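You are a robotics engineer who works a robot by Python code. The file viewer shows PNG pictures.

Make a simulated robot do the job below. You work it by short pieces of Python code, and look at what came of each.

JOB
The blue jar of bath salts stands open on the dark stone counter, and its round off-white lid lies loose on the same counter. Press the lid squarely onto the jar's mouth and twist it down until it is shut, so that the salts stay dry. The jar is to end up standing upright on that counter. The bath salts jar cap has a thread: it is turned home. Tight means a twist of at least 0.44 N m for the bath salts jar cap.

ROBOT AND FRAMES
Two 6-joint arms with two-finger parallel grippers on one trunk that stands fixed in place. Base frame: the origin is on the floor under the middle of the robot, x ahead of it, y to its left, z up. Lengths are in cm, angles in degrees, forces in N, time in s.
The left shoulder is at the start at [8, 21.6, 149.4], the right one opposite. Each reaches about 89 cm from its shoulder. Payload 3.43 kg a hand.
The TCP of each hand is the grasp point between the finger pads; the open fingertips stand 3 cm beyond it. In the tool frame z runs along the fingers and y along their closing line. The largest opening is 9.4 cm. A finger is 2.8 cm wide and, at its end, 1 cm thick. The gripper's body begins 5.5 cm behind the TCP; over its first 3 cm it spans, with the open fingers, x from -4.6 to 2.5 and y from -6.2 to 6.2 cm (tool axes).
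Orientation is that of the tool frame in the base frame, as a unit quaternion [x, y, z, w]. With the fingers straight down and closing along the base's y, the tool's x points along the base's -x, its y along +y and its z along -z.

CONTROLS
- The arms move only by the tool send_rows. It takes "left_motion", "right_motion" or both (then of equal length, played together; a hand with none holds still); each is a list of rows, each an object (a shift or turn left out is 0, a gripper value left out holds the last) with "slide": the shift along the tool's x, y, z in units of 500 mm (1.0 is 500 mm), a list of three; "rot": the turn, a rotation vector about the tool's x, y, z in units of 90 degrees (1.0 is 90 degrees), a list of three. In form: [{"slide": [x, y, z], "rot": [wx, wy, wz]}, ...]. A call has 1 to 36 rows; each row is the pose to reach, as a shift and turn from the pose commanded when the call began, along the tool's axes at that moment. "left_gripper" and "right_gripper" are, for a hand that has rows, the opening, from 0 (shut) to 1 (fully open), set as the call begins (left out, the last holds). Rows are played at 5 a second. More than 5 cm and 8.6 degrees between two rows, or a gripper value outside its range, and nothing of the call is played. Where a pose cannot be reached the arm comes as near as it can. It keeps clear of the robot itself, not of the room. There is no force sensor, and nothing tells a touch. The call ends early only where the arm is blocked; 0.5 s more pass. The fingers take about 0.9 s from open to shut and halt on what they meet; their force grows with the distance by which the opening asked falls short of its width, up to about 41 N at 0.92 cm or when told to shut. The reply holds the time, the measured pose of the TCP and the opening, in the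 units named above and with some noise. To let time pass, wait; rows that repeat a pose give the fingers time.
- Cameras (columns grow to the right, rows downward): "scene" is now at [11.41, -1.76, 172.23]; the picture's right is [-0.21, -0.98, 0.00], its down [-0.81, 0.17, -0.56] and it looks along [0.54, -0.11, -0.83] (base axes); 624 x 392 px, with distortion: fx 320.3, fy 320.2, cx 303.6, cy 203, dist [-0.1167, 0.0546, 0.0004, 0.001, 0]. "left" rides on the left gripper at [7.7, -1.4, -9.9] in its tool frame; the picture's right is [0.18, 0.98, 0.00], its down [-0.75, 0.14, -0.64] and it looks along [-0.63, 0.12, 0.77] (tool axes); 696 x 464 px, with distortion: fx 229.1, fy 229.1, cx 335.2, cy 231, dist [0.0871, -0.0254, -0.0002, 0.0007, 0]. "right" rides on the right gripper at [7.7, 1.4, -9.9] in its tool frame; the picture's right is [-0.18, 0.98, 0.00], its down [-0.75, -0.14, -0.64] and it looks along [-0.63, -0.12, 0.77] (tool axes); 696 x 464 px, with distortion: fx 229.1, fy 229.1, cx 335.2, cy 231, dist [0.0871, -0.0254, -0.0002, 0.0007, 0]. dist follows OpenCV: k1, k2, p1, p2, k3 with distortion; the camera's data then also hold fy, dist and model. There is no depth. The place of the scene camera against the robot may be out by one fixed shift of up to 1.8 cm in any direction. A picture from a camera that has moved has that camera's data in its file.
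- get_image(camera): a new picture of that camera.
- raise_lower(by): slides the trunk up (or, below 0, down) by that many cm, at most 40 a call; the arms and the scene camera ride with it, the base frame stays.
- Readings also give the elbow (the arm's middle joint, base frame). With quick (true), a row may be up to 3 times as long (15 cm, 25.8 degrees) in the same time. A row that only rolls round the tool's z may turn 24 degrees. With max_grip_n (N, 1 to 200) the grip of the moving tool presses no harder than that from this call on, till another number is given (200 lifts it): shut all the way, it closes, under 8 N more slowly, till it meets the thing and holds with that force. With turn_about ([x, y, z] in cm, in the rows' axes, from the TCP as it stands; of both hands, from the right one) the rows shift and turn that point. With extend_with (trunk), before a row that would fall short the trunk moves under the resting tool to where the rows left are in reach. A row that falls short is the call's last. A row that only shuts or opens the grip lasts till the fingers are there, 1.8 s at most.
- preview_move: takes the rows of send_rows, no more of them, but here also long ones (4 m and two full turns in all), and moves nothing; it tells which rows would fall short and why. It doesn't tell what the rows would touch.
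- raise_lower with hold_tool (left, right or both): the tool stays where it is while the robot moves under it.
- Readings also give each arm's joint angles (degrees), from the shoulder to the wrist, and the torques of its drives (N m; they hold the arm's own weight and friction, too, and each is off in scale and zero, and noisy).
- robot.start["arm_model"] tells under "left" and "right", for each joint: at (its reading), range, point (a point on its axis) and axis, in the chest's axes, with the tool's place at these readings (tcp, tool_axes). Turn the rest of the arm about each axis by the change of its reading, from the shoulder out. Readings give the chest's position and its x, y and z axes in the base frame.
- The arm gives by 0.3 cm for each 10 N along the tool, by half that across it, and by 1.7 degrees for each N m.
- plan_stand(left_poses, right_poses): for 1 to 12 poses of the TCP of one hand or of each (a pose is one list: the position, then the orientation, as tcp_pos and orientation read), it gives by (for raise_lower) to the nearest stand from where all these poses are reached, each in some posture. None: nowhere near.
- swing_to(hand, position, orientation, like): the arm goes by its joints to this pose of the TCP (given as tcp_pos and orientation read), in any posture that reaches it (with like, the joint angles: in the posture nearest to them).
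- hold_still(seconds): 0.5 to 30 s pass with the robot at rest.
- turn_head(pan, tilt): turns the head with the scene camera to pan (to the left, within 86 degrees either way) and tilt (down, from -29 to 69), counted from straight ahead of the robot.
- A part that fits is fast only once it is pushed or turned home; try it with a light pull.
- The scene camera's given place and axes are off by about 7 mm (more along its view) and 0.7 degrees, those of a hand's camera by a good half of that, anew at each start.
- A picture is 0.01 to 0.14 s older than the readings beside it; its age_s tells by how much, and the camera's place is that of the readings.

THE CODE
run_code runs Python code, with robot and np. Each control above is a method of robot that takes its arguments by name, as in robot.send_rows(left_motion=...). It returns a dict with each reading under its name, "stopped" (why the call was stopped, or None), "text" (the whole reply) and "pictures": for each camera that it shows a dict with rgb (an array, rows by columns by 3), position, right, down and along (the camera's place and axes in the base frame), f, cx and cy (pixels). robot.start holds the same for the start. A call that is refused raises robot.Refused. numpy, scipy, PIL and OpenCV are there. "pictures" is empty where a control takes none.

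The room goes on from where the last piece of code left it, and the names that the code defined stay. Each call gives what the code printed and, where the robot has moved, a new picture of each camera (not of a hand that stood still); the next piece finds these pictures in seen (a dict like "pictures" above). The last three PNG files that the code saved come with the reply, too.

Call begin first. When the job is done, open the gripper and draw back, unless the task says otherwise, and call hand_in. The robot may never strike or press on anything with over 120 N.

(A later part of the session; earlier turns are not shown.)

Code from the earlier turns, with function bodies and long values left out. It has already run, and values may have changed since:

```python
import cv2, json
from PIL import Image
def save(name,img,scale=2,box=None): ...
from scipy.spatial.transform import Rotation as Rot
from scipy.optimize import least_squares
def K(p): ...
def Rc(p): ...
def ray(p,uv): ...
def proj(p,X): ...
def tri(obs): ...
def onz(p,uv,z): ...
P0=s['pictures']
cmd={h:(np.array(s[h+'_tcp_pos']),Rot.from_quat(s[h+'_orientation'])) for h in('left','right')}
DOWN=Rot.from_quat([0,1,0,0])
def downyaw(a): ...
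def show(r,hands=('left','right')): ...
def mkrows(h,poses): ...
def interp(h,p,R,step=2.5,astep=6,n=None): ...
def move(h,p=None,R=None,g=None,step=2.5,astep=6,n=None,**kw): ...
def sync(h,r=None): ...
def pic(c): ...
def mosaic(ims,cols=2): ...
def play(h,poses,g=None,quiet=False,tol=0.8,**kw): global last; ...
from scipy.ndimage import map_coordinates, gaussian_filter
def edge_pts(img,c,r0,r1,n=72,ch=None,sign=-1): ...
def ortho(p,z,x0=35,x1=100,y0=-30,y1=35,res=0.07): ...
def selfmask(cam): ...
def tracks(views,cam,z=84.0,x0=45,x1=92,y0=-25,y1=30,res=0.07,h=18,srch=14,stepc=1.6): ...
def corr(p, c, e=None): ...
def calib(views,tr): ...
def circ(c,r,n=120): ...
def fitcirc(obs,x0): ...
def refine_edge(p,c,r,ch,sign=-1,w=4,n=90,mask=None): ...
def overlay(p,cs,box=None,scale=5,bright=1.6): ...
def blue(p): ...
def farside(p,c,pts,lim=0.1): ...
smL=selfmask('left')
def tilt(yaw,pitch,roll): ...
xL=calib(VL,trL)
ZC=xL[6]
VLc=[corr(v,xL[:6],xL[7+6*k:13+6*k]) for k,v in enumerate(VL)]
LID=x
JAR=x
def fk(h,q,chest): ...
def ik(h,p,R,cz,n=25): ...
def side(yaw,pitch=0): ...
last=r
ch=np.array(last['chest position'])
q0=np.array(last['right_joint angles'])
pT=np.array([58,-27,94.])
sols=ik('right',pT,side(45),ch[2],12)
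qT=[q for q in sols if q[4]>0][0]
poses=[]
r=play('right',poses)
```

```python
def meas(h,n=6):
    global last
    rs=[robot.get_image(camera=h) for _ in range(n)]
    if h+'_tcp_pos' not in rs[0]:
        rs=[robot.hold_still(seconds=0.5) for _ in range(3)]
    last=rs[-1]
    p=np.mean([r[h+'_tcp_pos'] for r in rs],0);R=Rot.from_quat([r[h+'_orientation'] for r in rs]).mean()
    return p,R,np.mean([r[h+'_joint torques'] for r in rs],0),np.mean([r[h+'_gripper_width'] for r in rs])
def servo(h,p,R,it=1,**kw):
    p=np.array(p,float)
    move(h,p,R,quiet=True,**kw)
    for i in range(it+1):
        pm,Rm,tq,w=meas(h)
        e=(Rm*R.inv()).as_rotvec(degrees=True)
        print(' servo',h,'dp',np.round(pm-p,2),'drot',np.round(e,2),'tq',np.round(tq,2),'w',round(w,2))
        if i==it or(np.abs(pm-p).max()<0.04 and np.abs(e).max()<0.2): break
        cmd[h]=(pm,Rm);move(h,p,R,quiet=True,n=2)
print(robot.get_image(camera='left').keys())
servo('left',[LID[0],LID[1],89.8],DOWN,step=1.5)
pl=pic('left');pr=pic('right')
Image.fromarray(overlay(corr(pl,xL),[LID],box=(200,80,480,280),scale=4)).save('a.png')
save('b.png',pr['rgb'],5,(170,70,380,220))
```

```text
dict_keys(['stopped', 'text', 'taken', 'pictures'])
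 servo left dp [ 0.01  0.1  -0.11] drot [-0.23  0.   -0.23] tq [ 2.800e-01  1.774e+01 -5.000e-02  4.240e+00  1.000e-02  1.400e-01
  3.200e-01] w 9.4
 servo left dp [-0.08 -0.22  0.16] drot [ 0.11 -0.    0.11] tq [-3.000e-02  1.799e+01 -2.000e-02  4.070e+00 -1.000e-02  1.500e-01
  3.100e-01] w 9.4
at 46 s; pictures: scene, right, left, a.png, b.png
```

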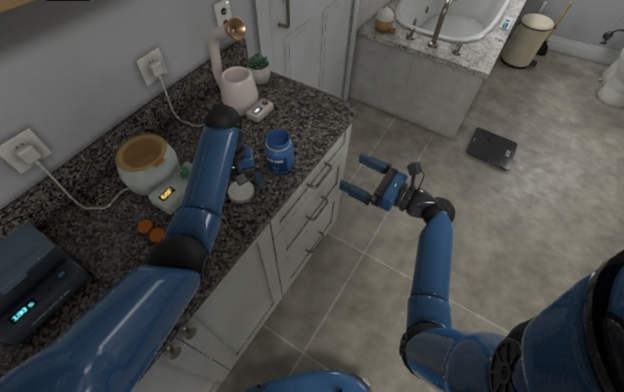

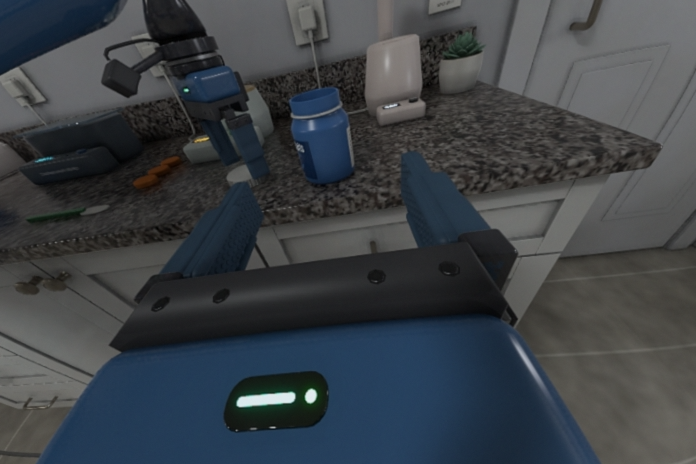

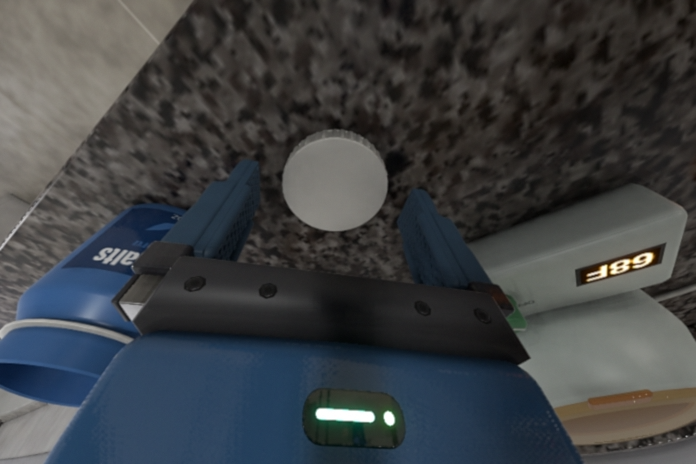

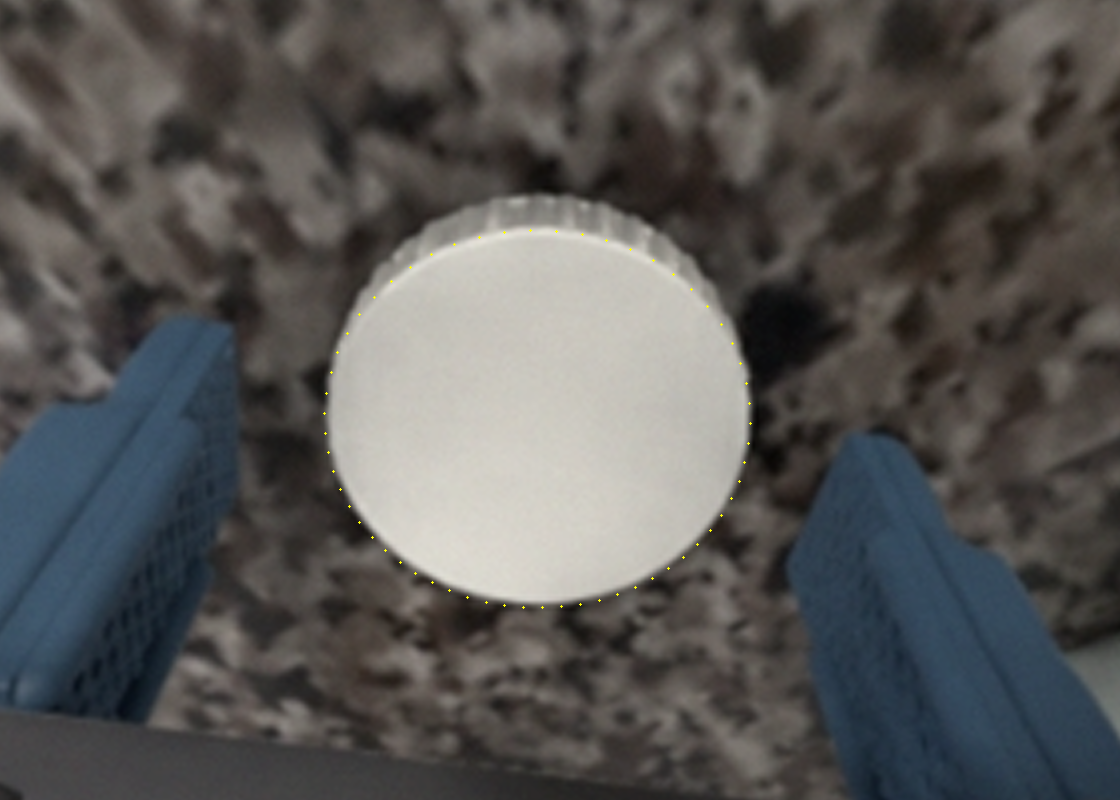

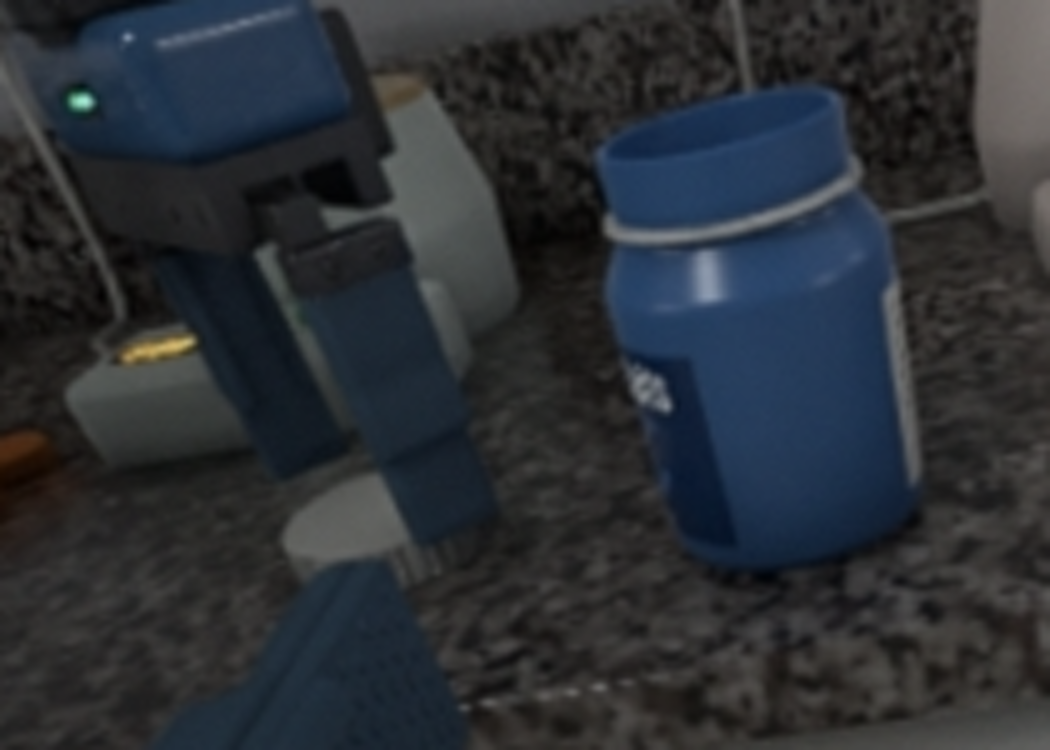

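```python
np.set_printoptions(suppress=True,precision=3,linewidth=160)
r=move('left',cmd['left'][0]+[0.05,0.12,-1.55],step=0.6)
print(meas('left'))
r=move('left',g=0.0,n=1,max_grip_n=25)
r=robot.hold_still(seconds=0.6)
mG=meas('left');print(mG)
pG=pic('left')
Image.fromarray(overlay(corr(pG,xL),[LID],box=(200,80,480,280),scale=4)).save('a.png')
```

```text
t 46.6 stopped None
  left [65.86  3.65 88.34] dp [ 0.03 -0.1   0.09] drot [0.11 0.   0.11] w 9.4 q [-17.3, 45.8, 0.0, 50.5, -0.1, -96.3, 17.4] tq [0.89, 17.72, 0.2, 4.11, -0.07, 0.2, 0.27]
(array([65.843,  3.66 , 88.37 ]), Rotation.from_matrix(array([[-1.   , -0.002, -0.   ],
                            [-0.002,  1.   ,  0.002],
                            [-0.   ,  0.002, -1.   ]])), array([ 0.31 , 17.847,  0.077,  4.223,  0.02 ,  0.177,  0.257]), np.float64(9.4))
t 49.6 stopped None
  left [65.88  3.65 88.33] dp [ 0.05 -0.1   0.08] drot [0.11 0.   0.11] w 6.91 q [-17.2, 45.9, 0.0, 50.2, -0.1, -96.2, 17.4] tq [0.18, 17.79, 0.07, 3.96, 0.06, 0.2, 0.21]
(array([65.883,  3.65 , 88.33 ]), Rotation.from_matrix(array([[-1.   , -0.002, -0.   ],
                            [-0.002,  1.   ,  0.002],
                            [-0.   ,  0.002, -1.   ]])), array([ 0.07 , 17.987, -0.173,  3.677, -0.057,  0.167,  0.297]), np.float64(6.91))
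at 52 s; pictures: scene, left, a.png
```

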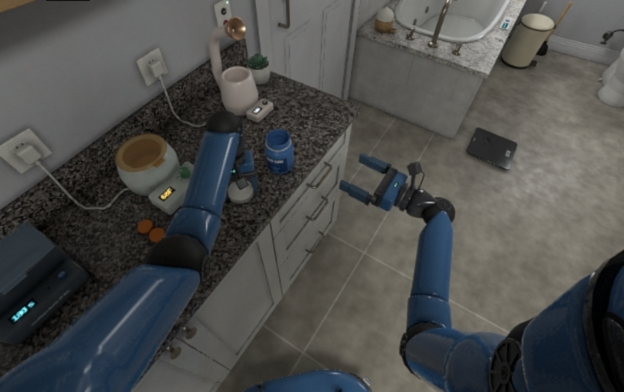

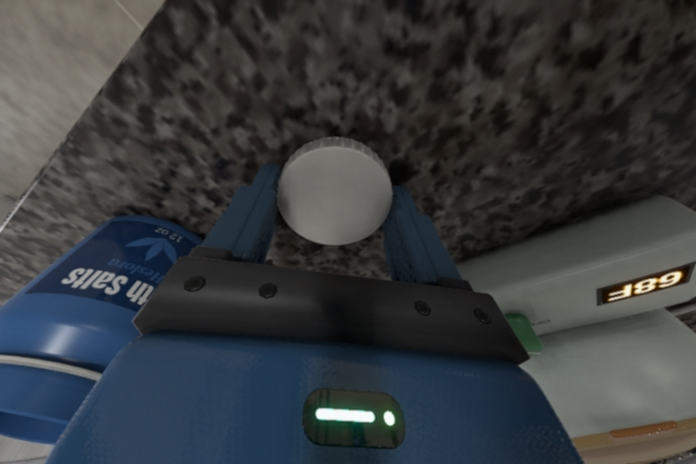

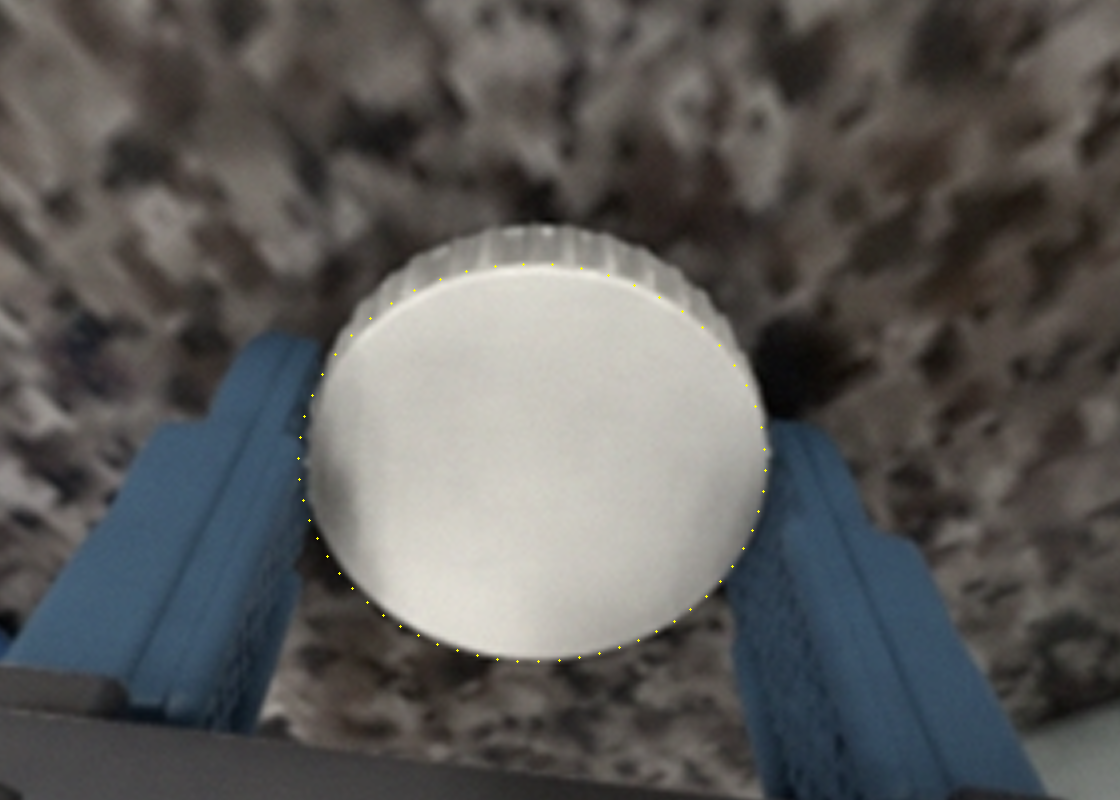

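```python
move('left',cmd['left'][0]+[0,0,3],step=0.8)
move('left',[68.8,3,98],step=2);move('left',[68.8,3,103],step=2)
u45=np.array([1,1,0])/np.sqrt(2)
JG=np.array([JAR[0],JAR[1],90.5])
VR=[pic('right')]
for p,R in[(JG-14*u45+[0,0,6],side(45,20)),(JG-12*u45+[-4,4,5],side(30,15)),(JG-12*u45+[3,-3,5],side(55,10)),(JG-12*u45,side(45))]:
    move('right',p,R);robot.hold_still(seconds=0.5);VR.append(pic('right'))
Image.fromarray(mosaic([v['rgb'] for v in VR[1:]])).save('a.png')
```

```text
t 52.9 stopped None
  left [65.88  3.73 91.53] dp [ 0.05 -0.02  0.28] drot [0.11 0.   0.11] w 6.91 q [-17.2, 46.0, 0.0, 55.8, -0.1, -101.8, 17.3] tq [-0.05, 18.03, 0.25, 3.94, -0.01, 0.23, 0.28]
t 54.0 stopped None
  left [68.78  2.91 98.  ] dp [-0.02 -0.09  0.  ] drot [0.11 0.   0.11] w 6.91 q [-17.1, 55.4, 0.0, 49.4, -0.1, -104.9, 17.2] tq [-0.04, 19.09, 0.06, 3.8, 0.09, 0.11, 0.33]
t 55.0 stopped None
  left [ 68.87   2.82 103.17] dp [ 0.07 -0.18  0.17] drot [0.11 0.   0.11] w 6.91 q [-17.1, 58.1, 0.0, 53.3, -0.1, -111.4, 17.2] tq [-0.1, 20.01, 0.05, 3.94, -0.06, 0.26, 0.28]
t 56.6 stopped None
  right [ 64.04 -18.32  96.47] dp [ 0.11  0.07 -0.03] drot [-0.03  0.1   0.09] w 9.39 q [13.8, 14.0, 0.0, 93.9, 59.4, -69.1, 119.3] tq [0.66, 17.83, -1.86, 7.85, 0.82, 0.59, 0.25]
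t 58.3 stopped None
  right [ 61.42 -12.99  95.47] dp [ 0.08 -0.02 -0.03] drot [ 0.13 -0.15  0.17] w 9.39 q [2.2, 1.7, 0.0, 104.6, 47.4, -44.6, 133.1] tq [-0.55, 14.17, -1.94, 8.72, 0.35, 0.82, 0.36]
t 60.3 stopped None
  right [ 68.54 -19.89  95.47] dp [ 0.2   0.08 -0.03] drot [ 0.14  0.03 -0.17] w 9.39 q [17.0, 26.0, 0.0, 67.7, 78.4, -73.0, 97.2] tq [-0.37, 22.16, -2.02, 7.98, 0.83, 0.43, 0.37]
t 62.4 stopped None
  right [ 65.54 -17.05  90.67] dp [ 0.2  -0.08  0.17] drot [0.15 0.06 0.23] w 9.39 q [13.1, 15.0, 0.0, 69.3, 93.6, -58.5, 83.4] tq [0.2, 18.39, -2.0, 7.92, 0.78, 0.12, 0.37]
at 63 s; pictures: scene, right, left, a.png
```

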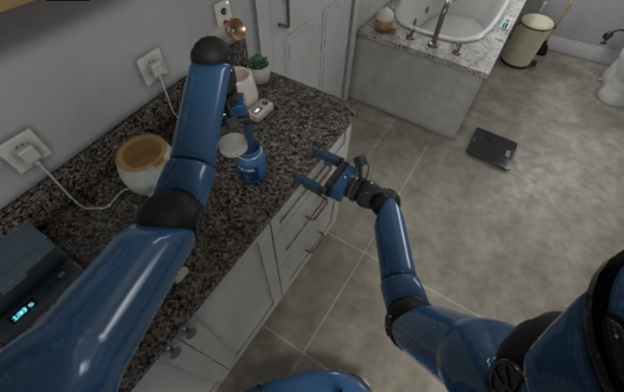

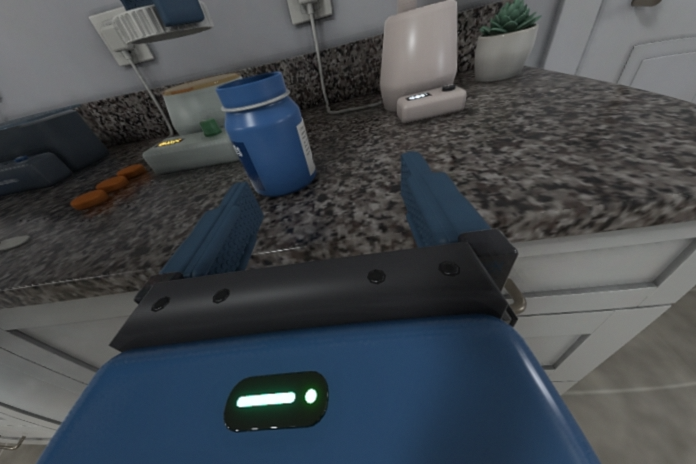

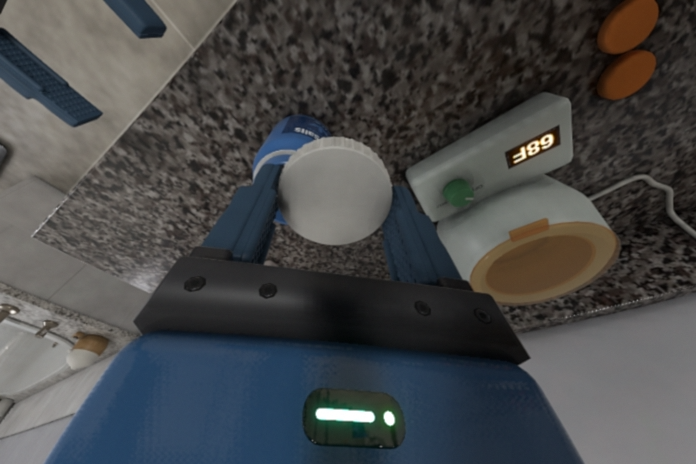

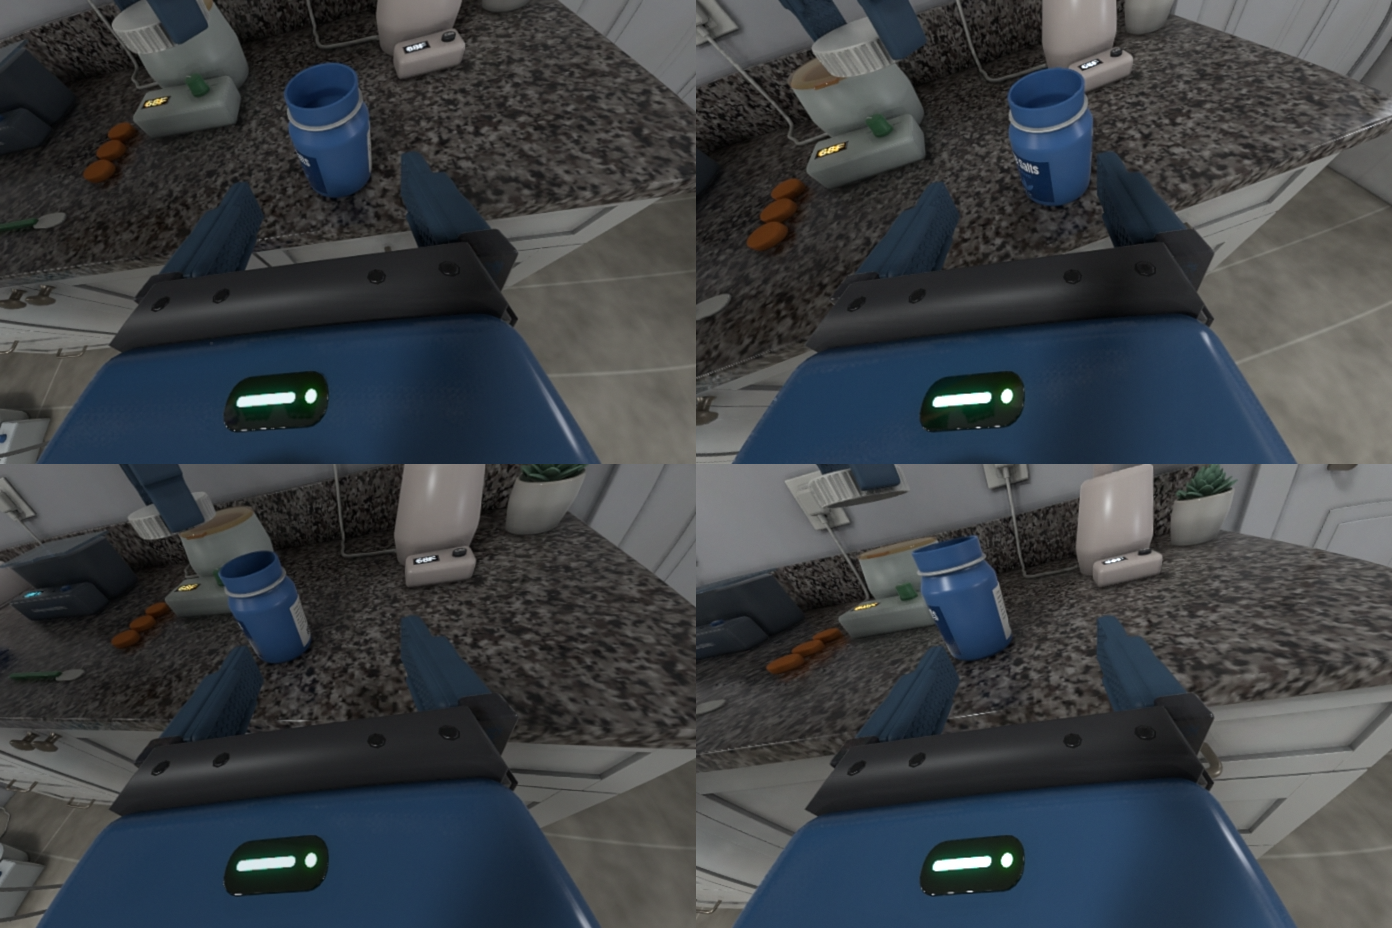

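```python
def jarcs(x,y,zt=95.81): return [[x,y,zt,3.16],[x,y,zt-10.2,4.0],[x,y,zt-3.3,4.0]]
Image.fromarray(mosaic([overlay(v,jarcs(*JAR[:2]),box=(150,0,450,240),scale=2) for v in VR+[seen['right']]],3)).save('a.png')
ps=pic('scene')
Image.fromarray(overlay(ps,jarcs(*JAR[:2]),box=(150,60,400,260),scale=5)).save('b.png')
```

```text
at 63 s; pictures: a.png, b.png
```

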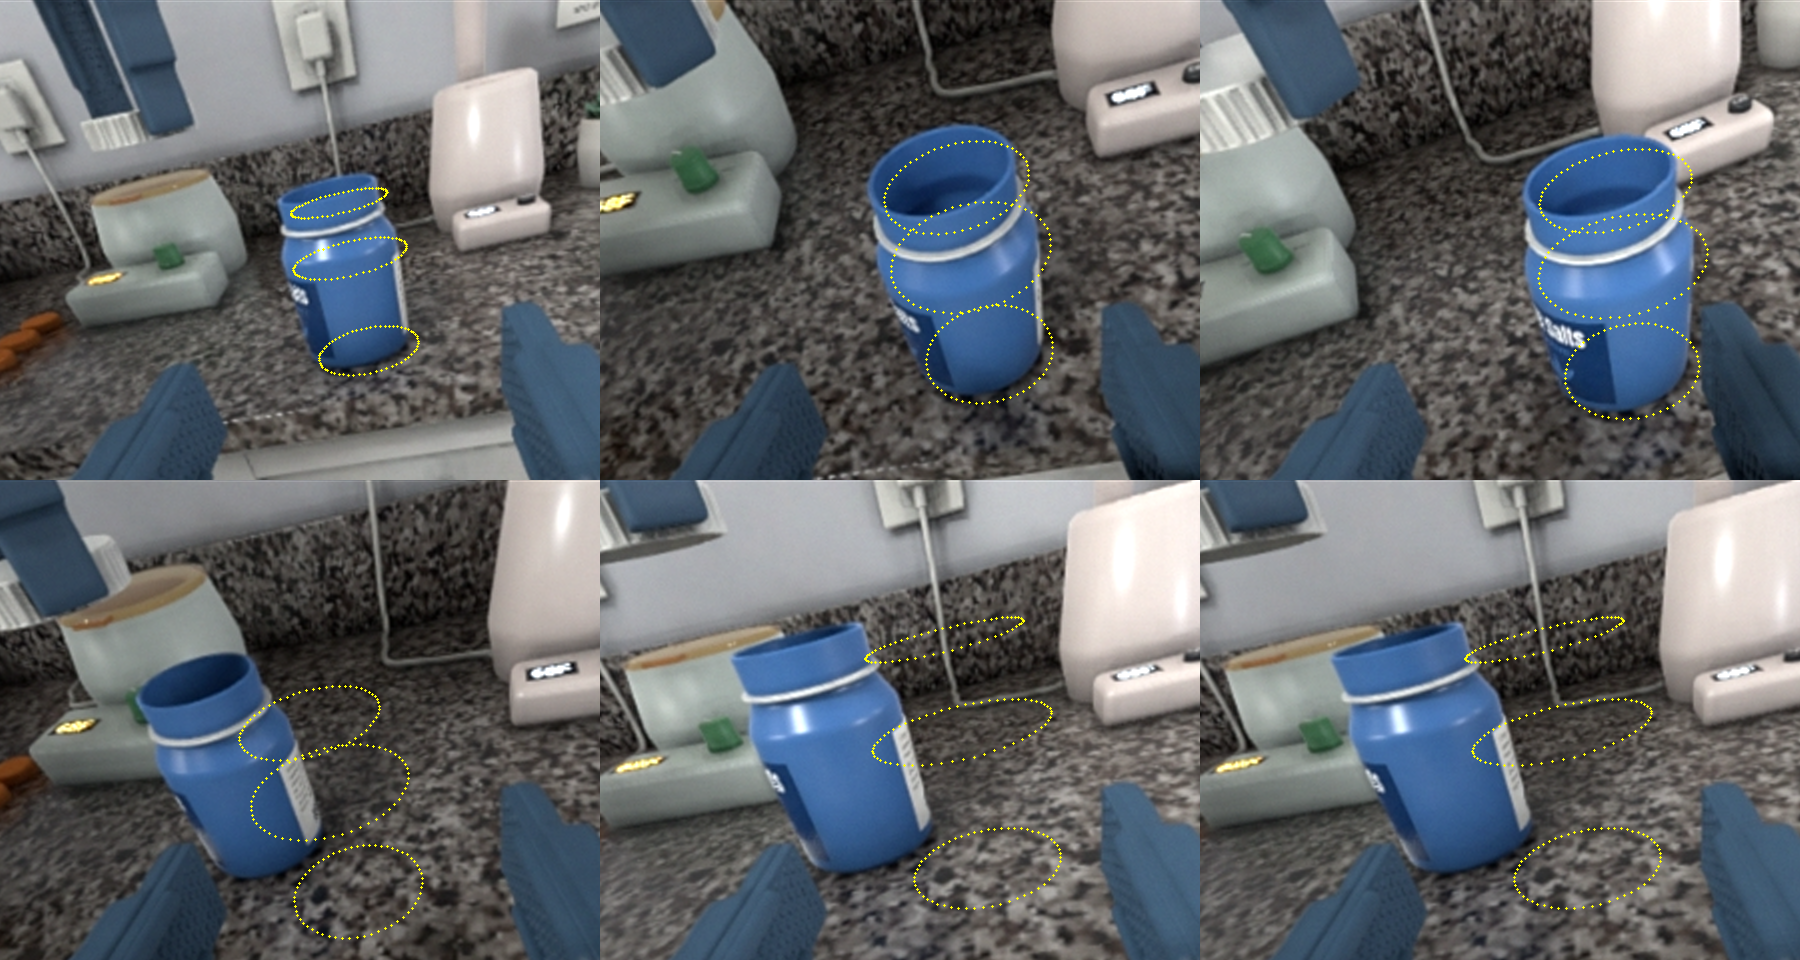

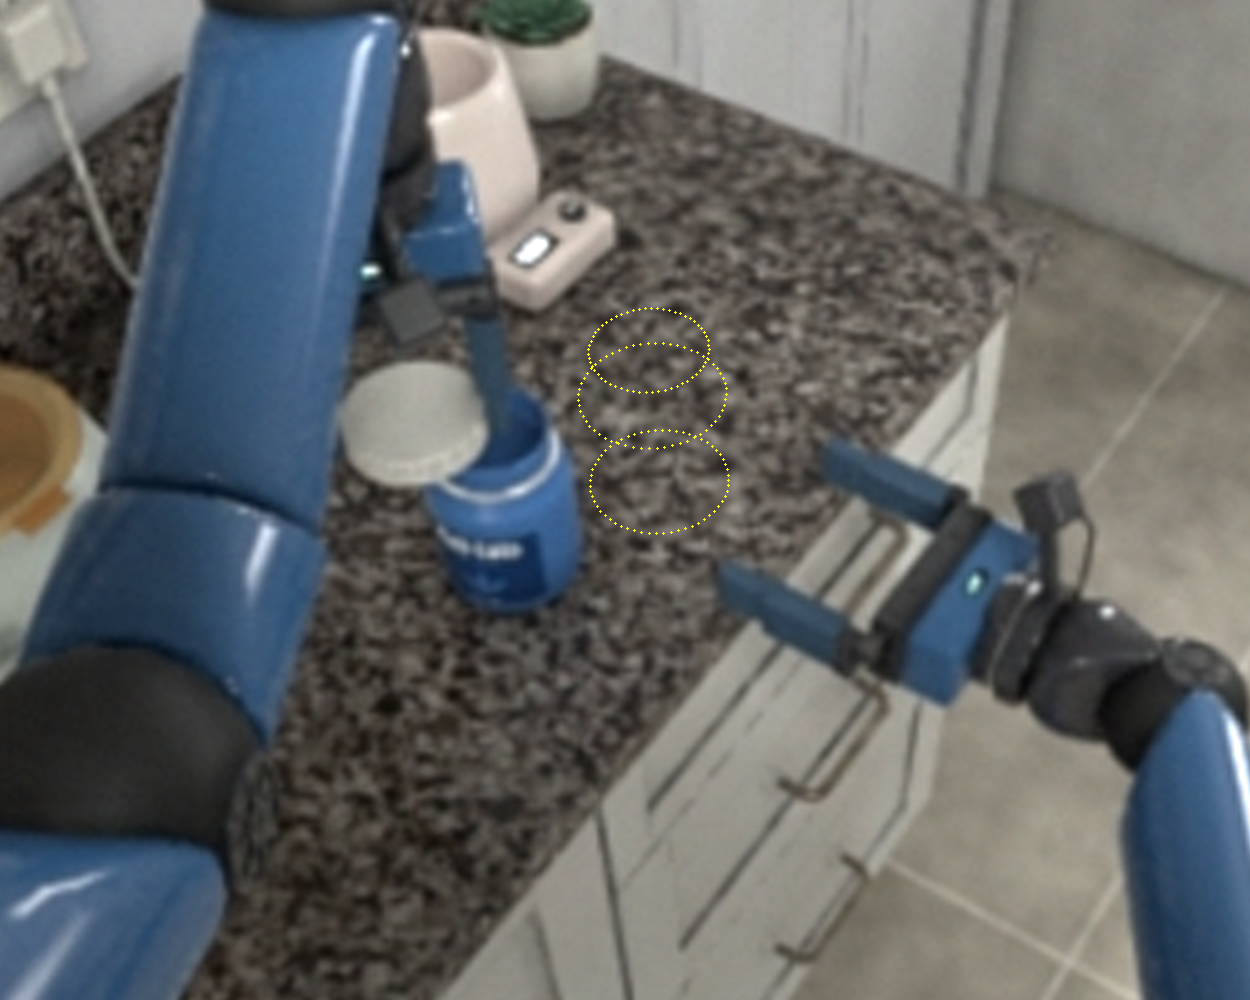

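```python
# world map of the stone from the calibrated left views
def granite(im,u,v,sm):
    g=im.astype('f4').mean(2);g=gaussian_filter(g,1.5)-gaussian_filter(g,10)
    m=cv2.remap(sm,u,v,cv2.INTER_NEAREST);f=gaussian_filter(im.astype('f4'),(3,3,0))
    return g,(m>0)&(np.abs(f[...,2]-f[...,0])<14)&(np.abs(f[...,1]-f[...,0])<7)&(f.mean(2)<95)
BX=(45,92,-25,30,0.07)
xs=np.arange(BX[1],BX[0],-BX[4]);ys=np.arange(BX[3],BX[2],-BX[4]);GX,GY=np.meshgrid(xs,ys,indexing='ij')
acc=np.zeros(GX.shape);wt=np.zeros(GX.shape)
for v in VLc:
    g,m=granite(*ortho(v,ZC,*BX),smL)
    m&=(GX+GY>55.5)&(np.hypot(GX-LID[0],GY-LID[1])>4.6)
    m=cv2.erode(m.astype('u1'),np.ones((15,15),'u1'))
    w=m/((GX-v['position'][0])**2+(GY-v['position'][1])**2+(ZC-v['position'][2])**2)**2
    acc+=g*w;wt+=w
MAP=(acc/np.maximum(wt,1e-20)).astype('f4');MM=wt>0
def mapmatch(p,cam,h=22,srch=40,thr=0.7):
    im,u,v=ortho(p,ZC,*BX);g,m=granite(im,u,v,selfmask(cam))
    ok=cv2.erode((m&(GX+GY>54)).astype('u1'),np.ones((2*h+1,2*h+1),'u1'))>0;out=[]
    for i in range(h+srch+1,GX.shape[0]-h-srch-1,16):
        for j in range(h+srch+1,GX.shape[1]-h-srch-1,16):
            if not ok[i,j]: continue
            c=cv2.matchTemplate(MAP[i-h-srch:i+h+srch+1,j-h-srch:j+h+srch+1],g[i-h:i+h+1,j-h:j+h+1],cv2.TM_CCOEFF_NORMED)
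            a,b=np.unravel_index(c.argmax(),c.shape)
            if c[a,b]<thr or a in(0,2*srch) or b in(0,2*srch): continue
            out.append([GX[i+a-srch,0],GY[0,j+b-srch],ZC,u[i,j],v[i,j]])
    return np.array(out)
smR=selfmask('right')
VRall=[P0['right']]+VR
xR=np.zeros(6)
for it in range(2):
    ms=[mapmatch(corr(v,xR),'right',srch=40 if it==0 else 10) for v in VRall];print([len(m) for m in ms])
    def f(x):
        return np.concatenate([(proj(corr(v,x),m[:,:3])-m[:,3:]).ravel() for v,m in zip(VRall,ms) if len(m)]+[x[3:]])
    so=least_squares(f,xR,loss='cauchy',f_scale=0.7);xR=so.x;print(xR,np.median(np.abs(so.fun)))
def fitjar(views,x,ws=(8,4,2.5),fix=True):
    x=np.array(x,float)
    for w in ws:
        obs=[(p,farside(p,x,refine_edge(p,x[:3],x[3],blue(p),w=w,mask=m),-0.05)) for p,m in views]
        def f(y):
            U=[proj(p,circ([y[0],y[1],y[2]],JAR[3],720)) for p,_ in obs]
            return np.concatenate([np.linalg.norm(pts[:,None]-u[None],axis=2).min(1) for u,(p,pts) in zip(U,obs) if len(pts)]+[[(y[2]-JAR[2])*(100 if fix else 0)]])
        so=least_squares(f,x[:3],loss='cauchy',f_scale=0.7,diff_step=1e-4);x[:3]=so.x
    return x,np.median(so.fun)
VRc=[corr(v,xR) for v in VR]
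print(onz(VRc[3],(150+199/2,(685-480)/2),JAR[2]))
J2,e=fitjar([(VRc[3],smR),(VRc[4],smR)],np.r_[onz(VRc[3],(150+199/2,(685-480)/2),JAR[2]),JAR[3]]);print(J2,e)
Image.fromarray(mosaic([overlay(v,jarcs(*JAR[:2]),box=(150,0,450,240),scale=2) for v in VRc[:3]]+[overlay(v,jarcs(*J2[:2]),box=(150,0,450,240),scale=2) for v in VRc[3:]+[corr(seen['left'],xL)]],3)).save('a.png')
```

```text
[305, 128, 452, 411, 394, 322]
[-0.392  0.18   0.304  0.521  0.398  0.002] 0.3320336208324477
[337, 250, 488, 460, 420, 307]
[-0.424  0.18   0.287  0.521  0.383 -0.001] 0.34200254804665065
[72.171 -1.638 95.813]
[72.173 -1.24  95.943  3.162] 0.21603565828260546
at 63 s; pictures: a.png
```

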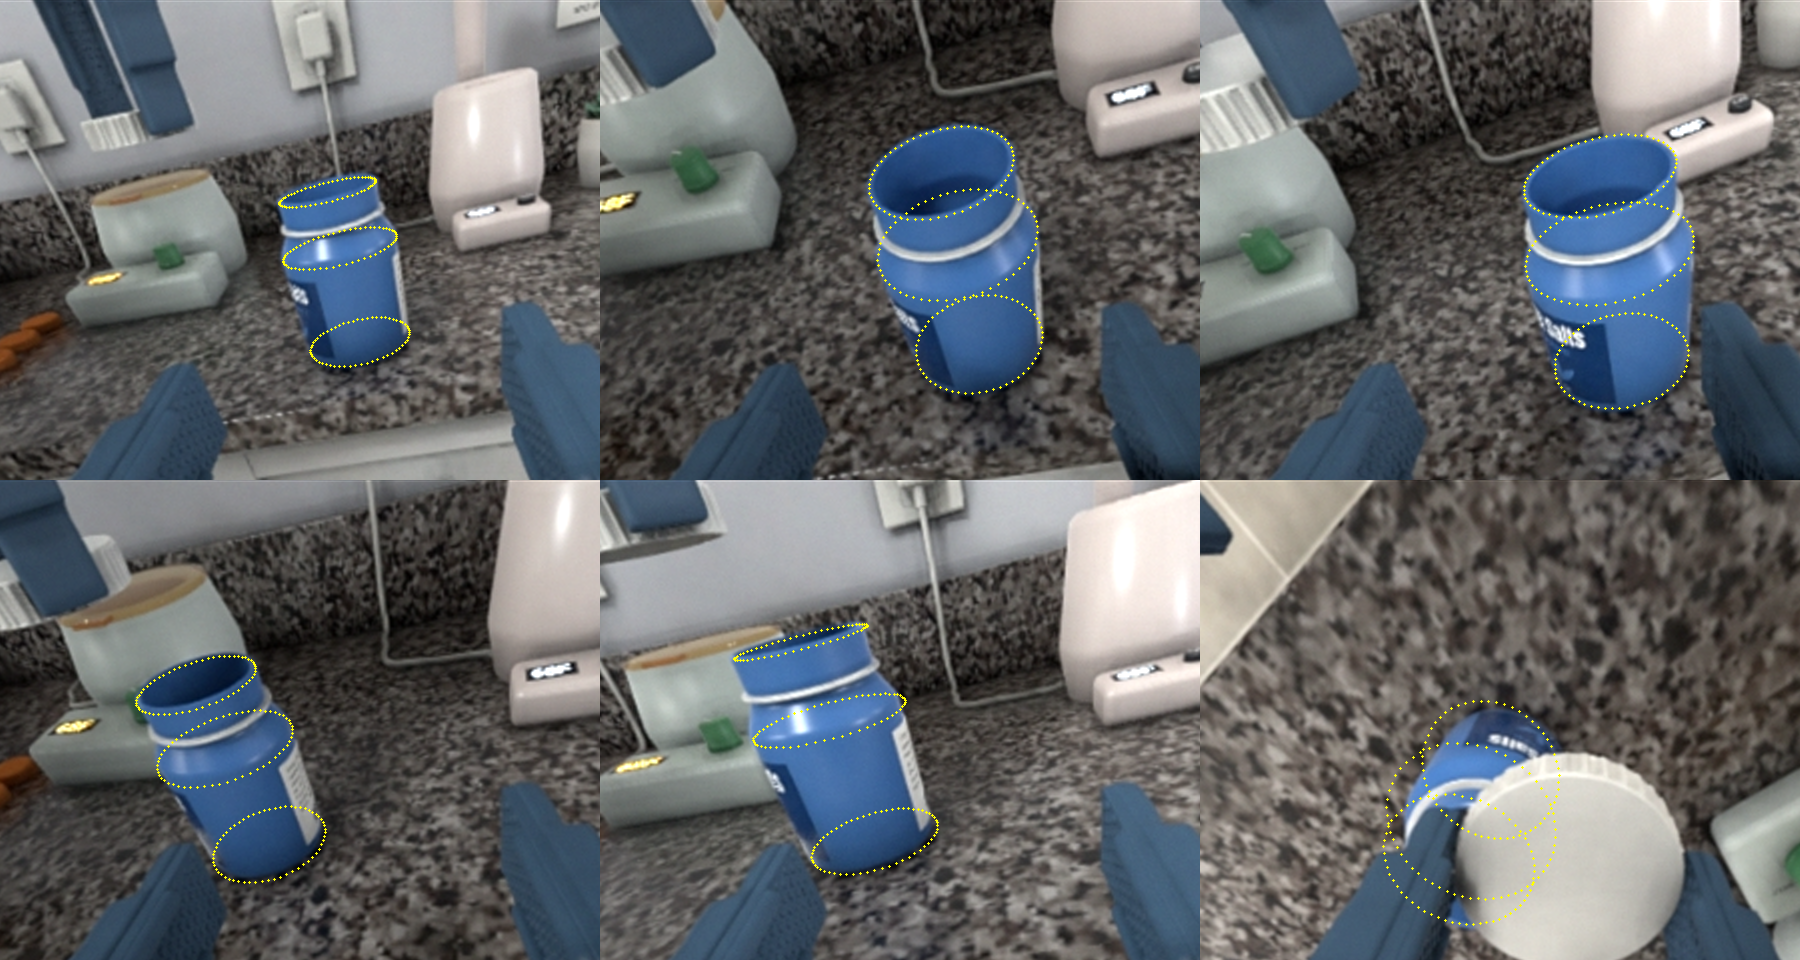

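```python
def sil_pts(p,c,r,z0,z1,mask,w=6,n=14):
    # edge points on the two side outlines of an upright cylinder
    v=np.array(c[:2])-p['position'][:2];D=np.linalg.norm(v);v/=D;t=np.array([-v[1],v[0]])
    f=p['rgb'].astype(float);ch=gaussian_filter((f[...,2]-f[...,0])/(f.sum(2)+40),0.5);out=[]
    for sg in(-1,1):
        xy=np.array(c[:2])-v*r*r/D+sg*t*r*np.sqrt(1-r*r/D/D)
        for z in np.linspace(z0,z1,n):
            u=proj(p,[*xy,z])[0];u2=proj(p,[*(xy+sg*t*0.1),z])[0];u3=proj(p,[*xy,z+0.1])[0]
            a=u3-u;nv=np.array([a[1],-a[0]]);nv/=np.linalg.norm(nv);nv*=np.sign(nv@(u2-u))
            if not(w<u[0]<695-w and w<u[1]<463-w) or not mask[int(u[1]),int(u[0])]: continue
            rr=np.arange(-w,w,0.1);val=map_coordinates(ch,[u[1]+rr*nv[1],u[0]+rr*nv[0]],order=1);d=-np.gradient(gaussian_filter(val,5));k=d.argmax()
            if 0<k<len(rr)-1 and val[0]-val[-1]>0.1: out.append(u+rr[k]*nv)
    return np.array(out).reshape(-1,2)
def fitjar2(views,xy,dz=0,ws=(10,5,3),free_r=False):
    xy=np.array(xy[:2],float);rb=RB;rn=RN
    for w in ws:
        obs=[]
        for p,m in views:
            obs.append((p,sil_pts(p,xy,rb,86.2+dz,92.2+dz,m,w),0));obs.append((p,sil_pts(p,xy,rn,94.8+dz,95.6+dz,m,w,5),1))
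        obs=[(p,ray(p,u),k) for p,u,k in obs if len(u)>1]
        def f(x):
            o=[]
            for p,d,k in obs:
                h=d[:,:2]/np.linalg.norm(d[:,:2],axis=1,keepdims=True);v=x[:2]-p['position'][:2]
                o.append(np.abs(h[:,0]*v[1]-h[:,1]*v[0])-(x[2+k] if free_r else (RB,RN)[k]))
            return np.concatenate(o+[(x[2:]-[RB,RN])*0.01])
        so=least_squares(f,np.r_[xy,rb,rn],loss='cauchy',f_scale=0.04);xy=so.x[:2];rb,rn=so.x[2:]
    return so.x,np.median(np.abs(so.fun)),[len(d) for _,d,_ in obs]
RB,RN=4.0,3.16
print('old',fitjar2([(v,smR) for v in VRc[:3]]+[(VLc[i],smL) for i in(3,5,6,8,9)],JAR,ws=(4,3),free_r=True))
J2,e,n=fitjar2([(v,smR) for v in VRc[3:]],[72.5,-0.8]);print(J2,e,n)
JG=np.array([J2[0],J2[1],90.5])
move('right',JG-12*u45,side(45));robot.hold_still(seconds=0.5);a=corr(pic('right'),xR)
J2,e,n=fitjar2([(v,smR) for v in VRc[3:]+[a]],J2);print(J2,e,n);print(fitjar2([(a,smR)],J2))
Image.fromarray(mosaic([overlay(v,jarcs(*J2[:2]),box=(150,0,450,240),scale=3) for v in VRc[3:]+[a,corr(seen['left'],xL)]],2)).save('a.png')
```

```text
old (array([73.77 , -8.441,  3.965,  3.188]), np.float64(0.04945671872566293), [26, 10, 26, 10, 21, 10, 28, 10, 24, 5, 21, 5, 16, 5, 14, 5])
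[72.457 -0.247  4.     3.16 ] 0.05109345605316129 [12, 10, 11, 10]
t 64.3 stopped None
  right [64.11 -8.75 90.73] dp [ 0.14 -0.02  0.23] drot [ 0.19  0.17 -0.03] w 9.39 q [2.3, 10.5, 0.0, 75.4, 93.8, -47.6, 84.6] tq [0.74, 17.97, -2.02, 7.65, 0.79, 0.1, 0.24]
[72.489 -0.163  4.     3.16 ] 0.07953824432718548 [12, 10, 11, 10, 26, 10]
(array([72.861,  0.467,  4.   ,  3.16 ]), np.float64(0.012101306560174052), [25, 5])
at 65 s; pictures: scene, right, a.png
```

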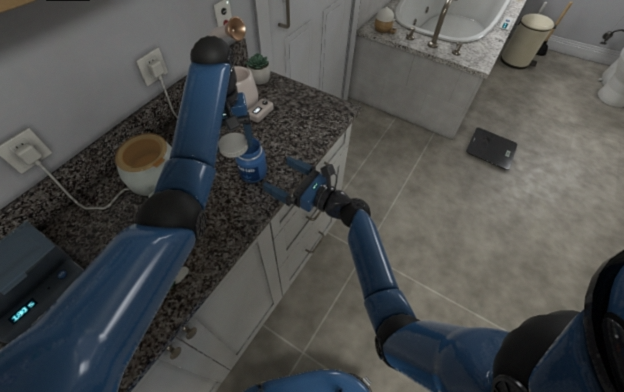

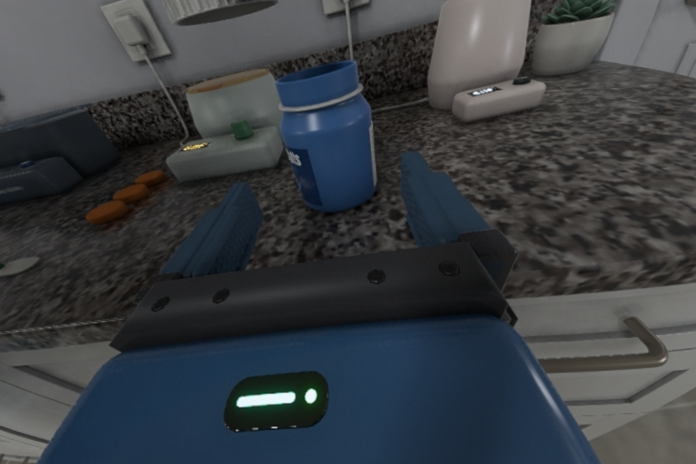

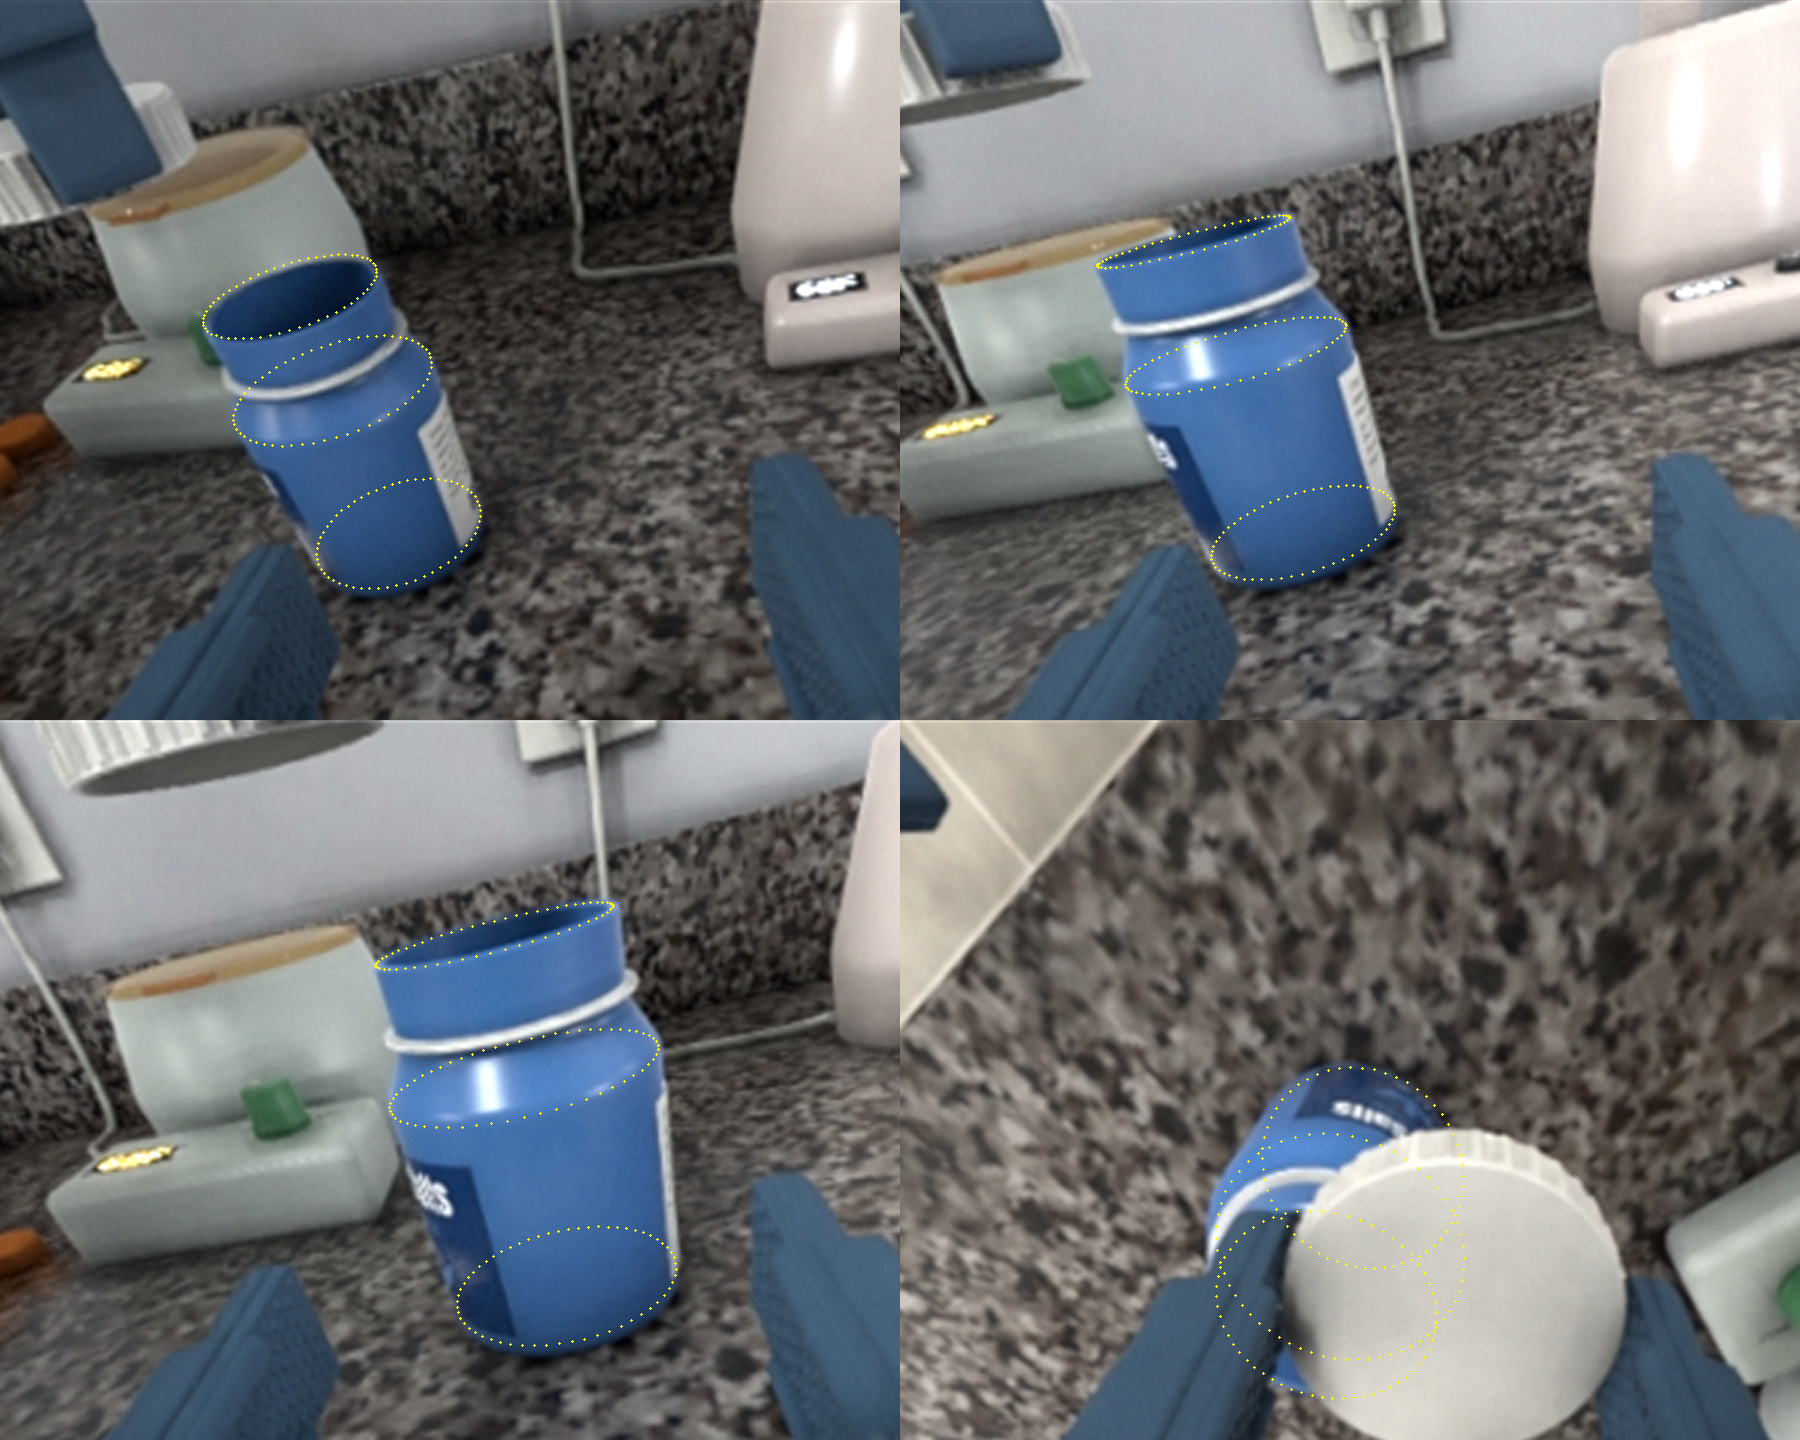

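```python
def notwhite(p,m):
    f=p['rgb'].astype(float);w=(f.min(2)>105)&(np.abs(f[...,2]-f[...,0])<30)
    return (m>0)&(cv2.dilate(w.astype('u1'),np.ones((7,7),'u1'))==0)
smLh=np.ones((464,696),'u1');cv2.fillPoly(smLh,[np.array([[20,464],[125,310],[190,245],[255,160],[275,158],[300,135],[345,128],[385,150],[420,180],[470,275],[545,360],[610,464]])],0);smLh[330:]=0
pL=corr(pic('left'),xL)
vs=[(v,notwhite(v,smR)) for v in VRc[3:]+[a]]+[(pL,smLh)]
J2,e,n=fitjar2(vs,[72.3,-0.6],ws=(5,3,2));print(J2,e,n)
print(fitjar2(vs[:3],J2,ws=(3,2)))
print('old',fitjar2([(v,notwhite(v,smR)) for v in VRc[:3]]+[(VLc[i],smL) for i in(3,5,6,8,9)],JAR,ws=(4,3),free_r=True))
Image.fromarray(mosaic([overlay(v,jarcs(*J2[:2]),scale=7) for v,_ in vs],2)).save('a.png')
```

```text
[72.359 -0.478  4.     3.16 ] 0.034450485932321584 [11, 10, 5, 10, 10, 5, 14]
(array([72.315, -0.571,  4.   ,  3.16 ]), np.float64(0.035266471126190524), [11, 10, 6, 10, 10, 5])
old (array([73.777, -8.443,  3.971,  3.189]), np.float64(0.043605361868150005), [15, 10, 16, 9, 18, 5, 28, 10, 24, 5, 21, 5, 16, 5, 14, 5])
at 65 s; pictures: a.png
```

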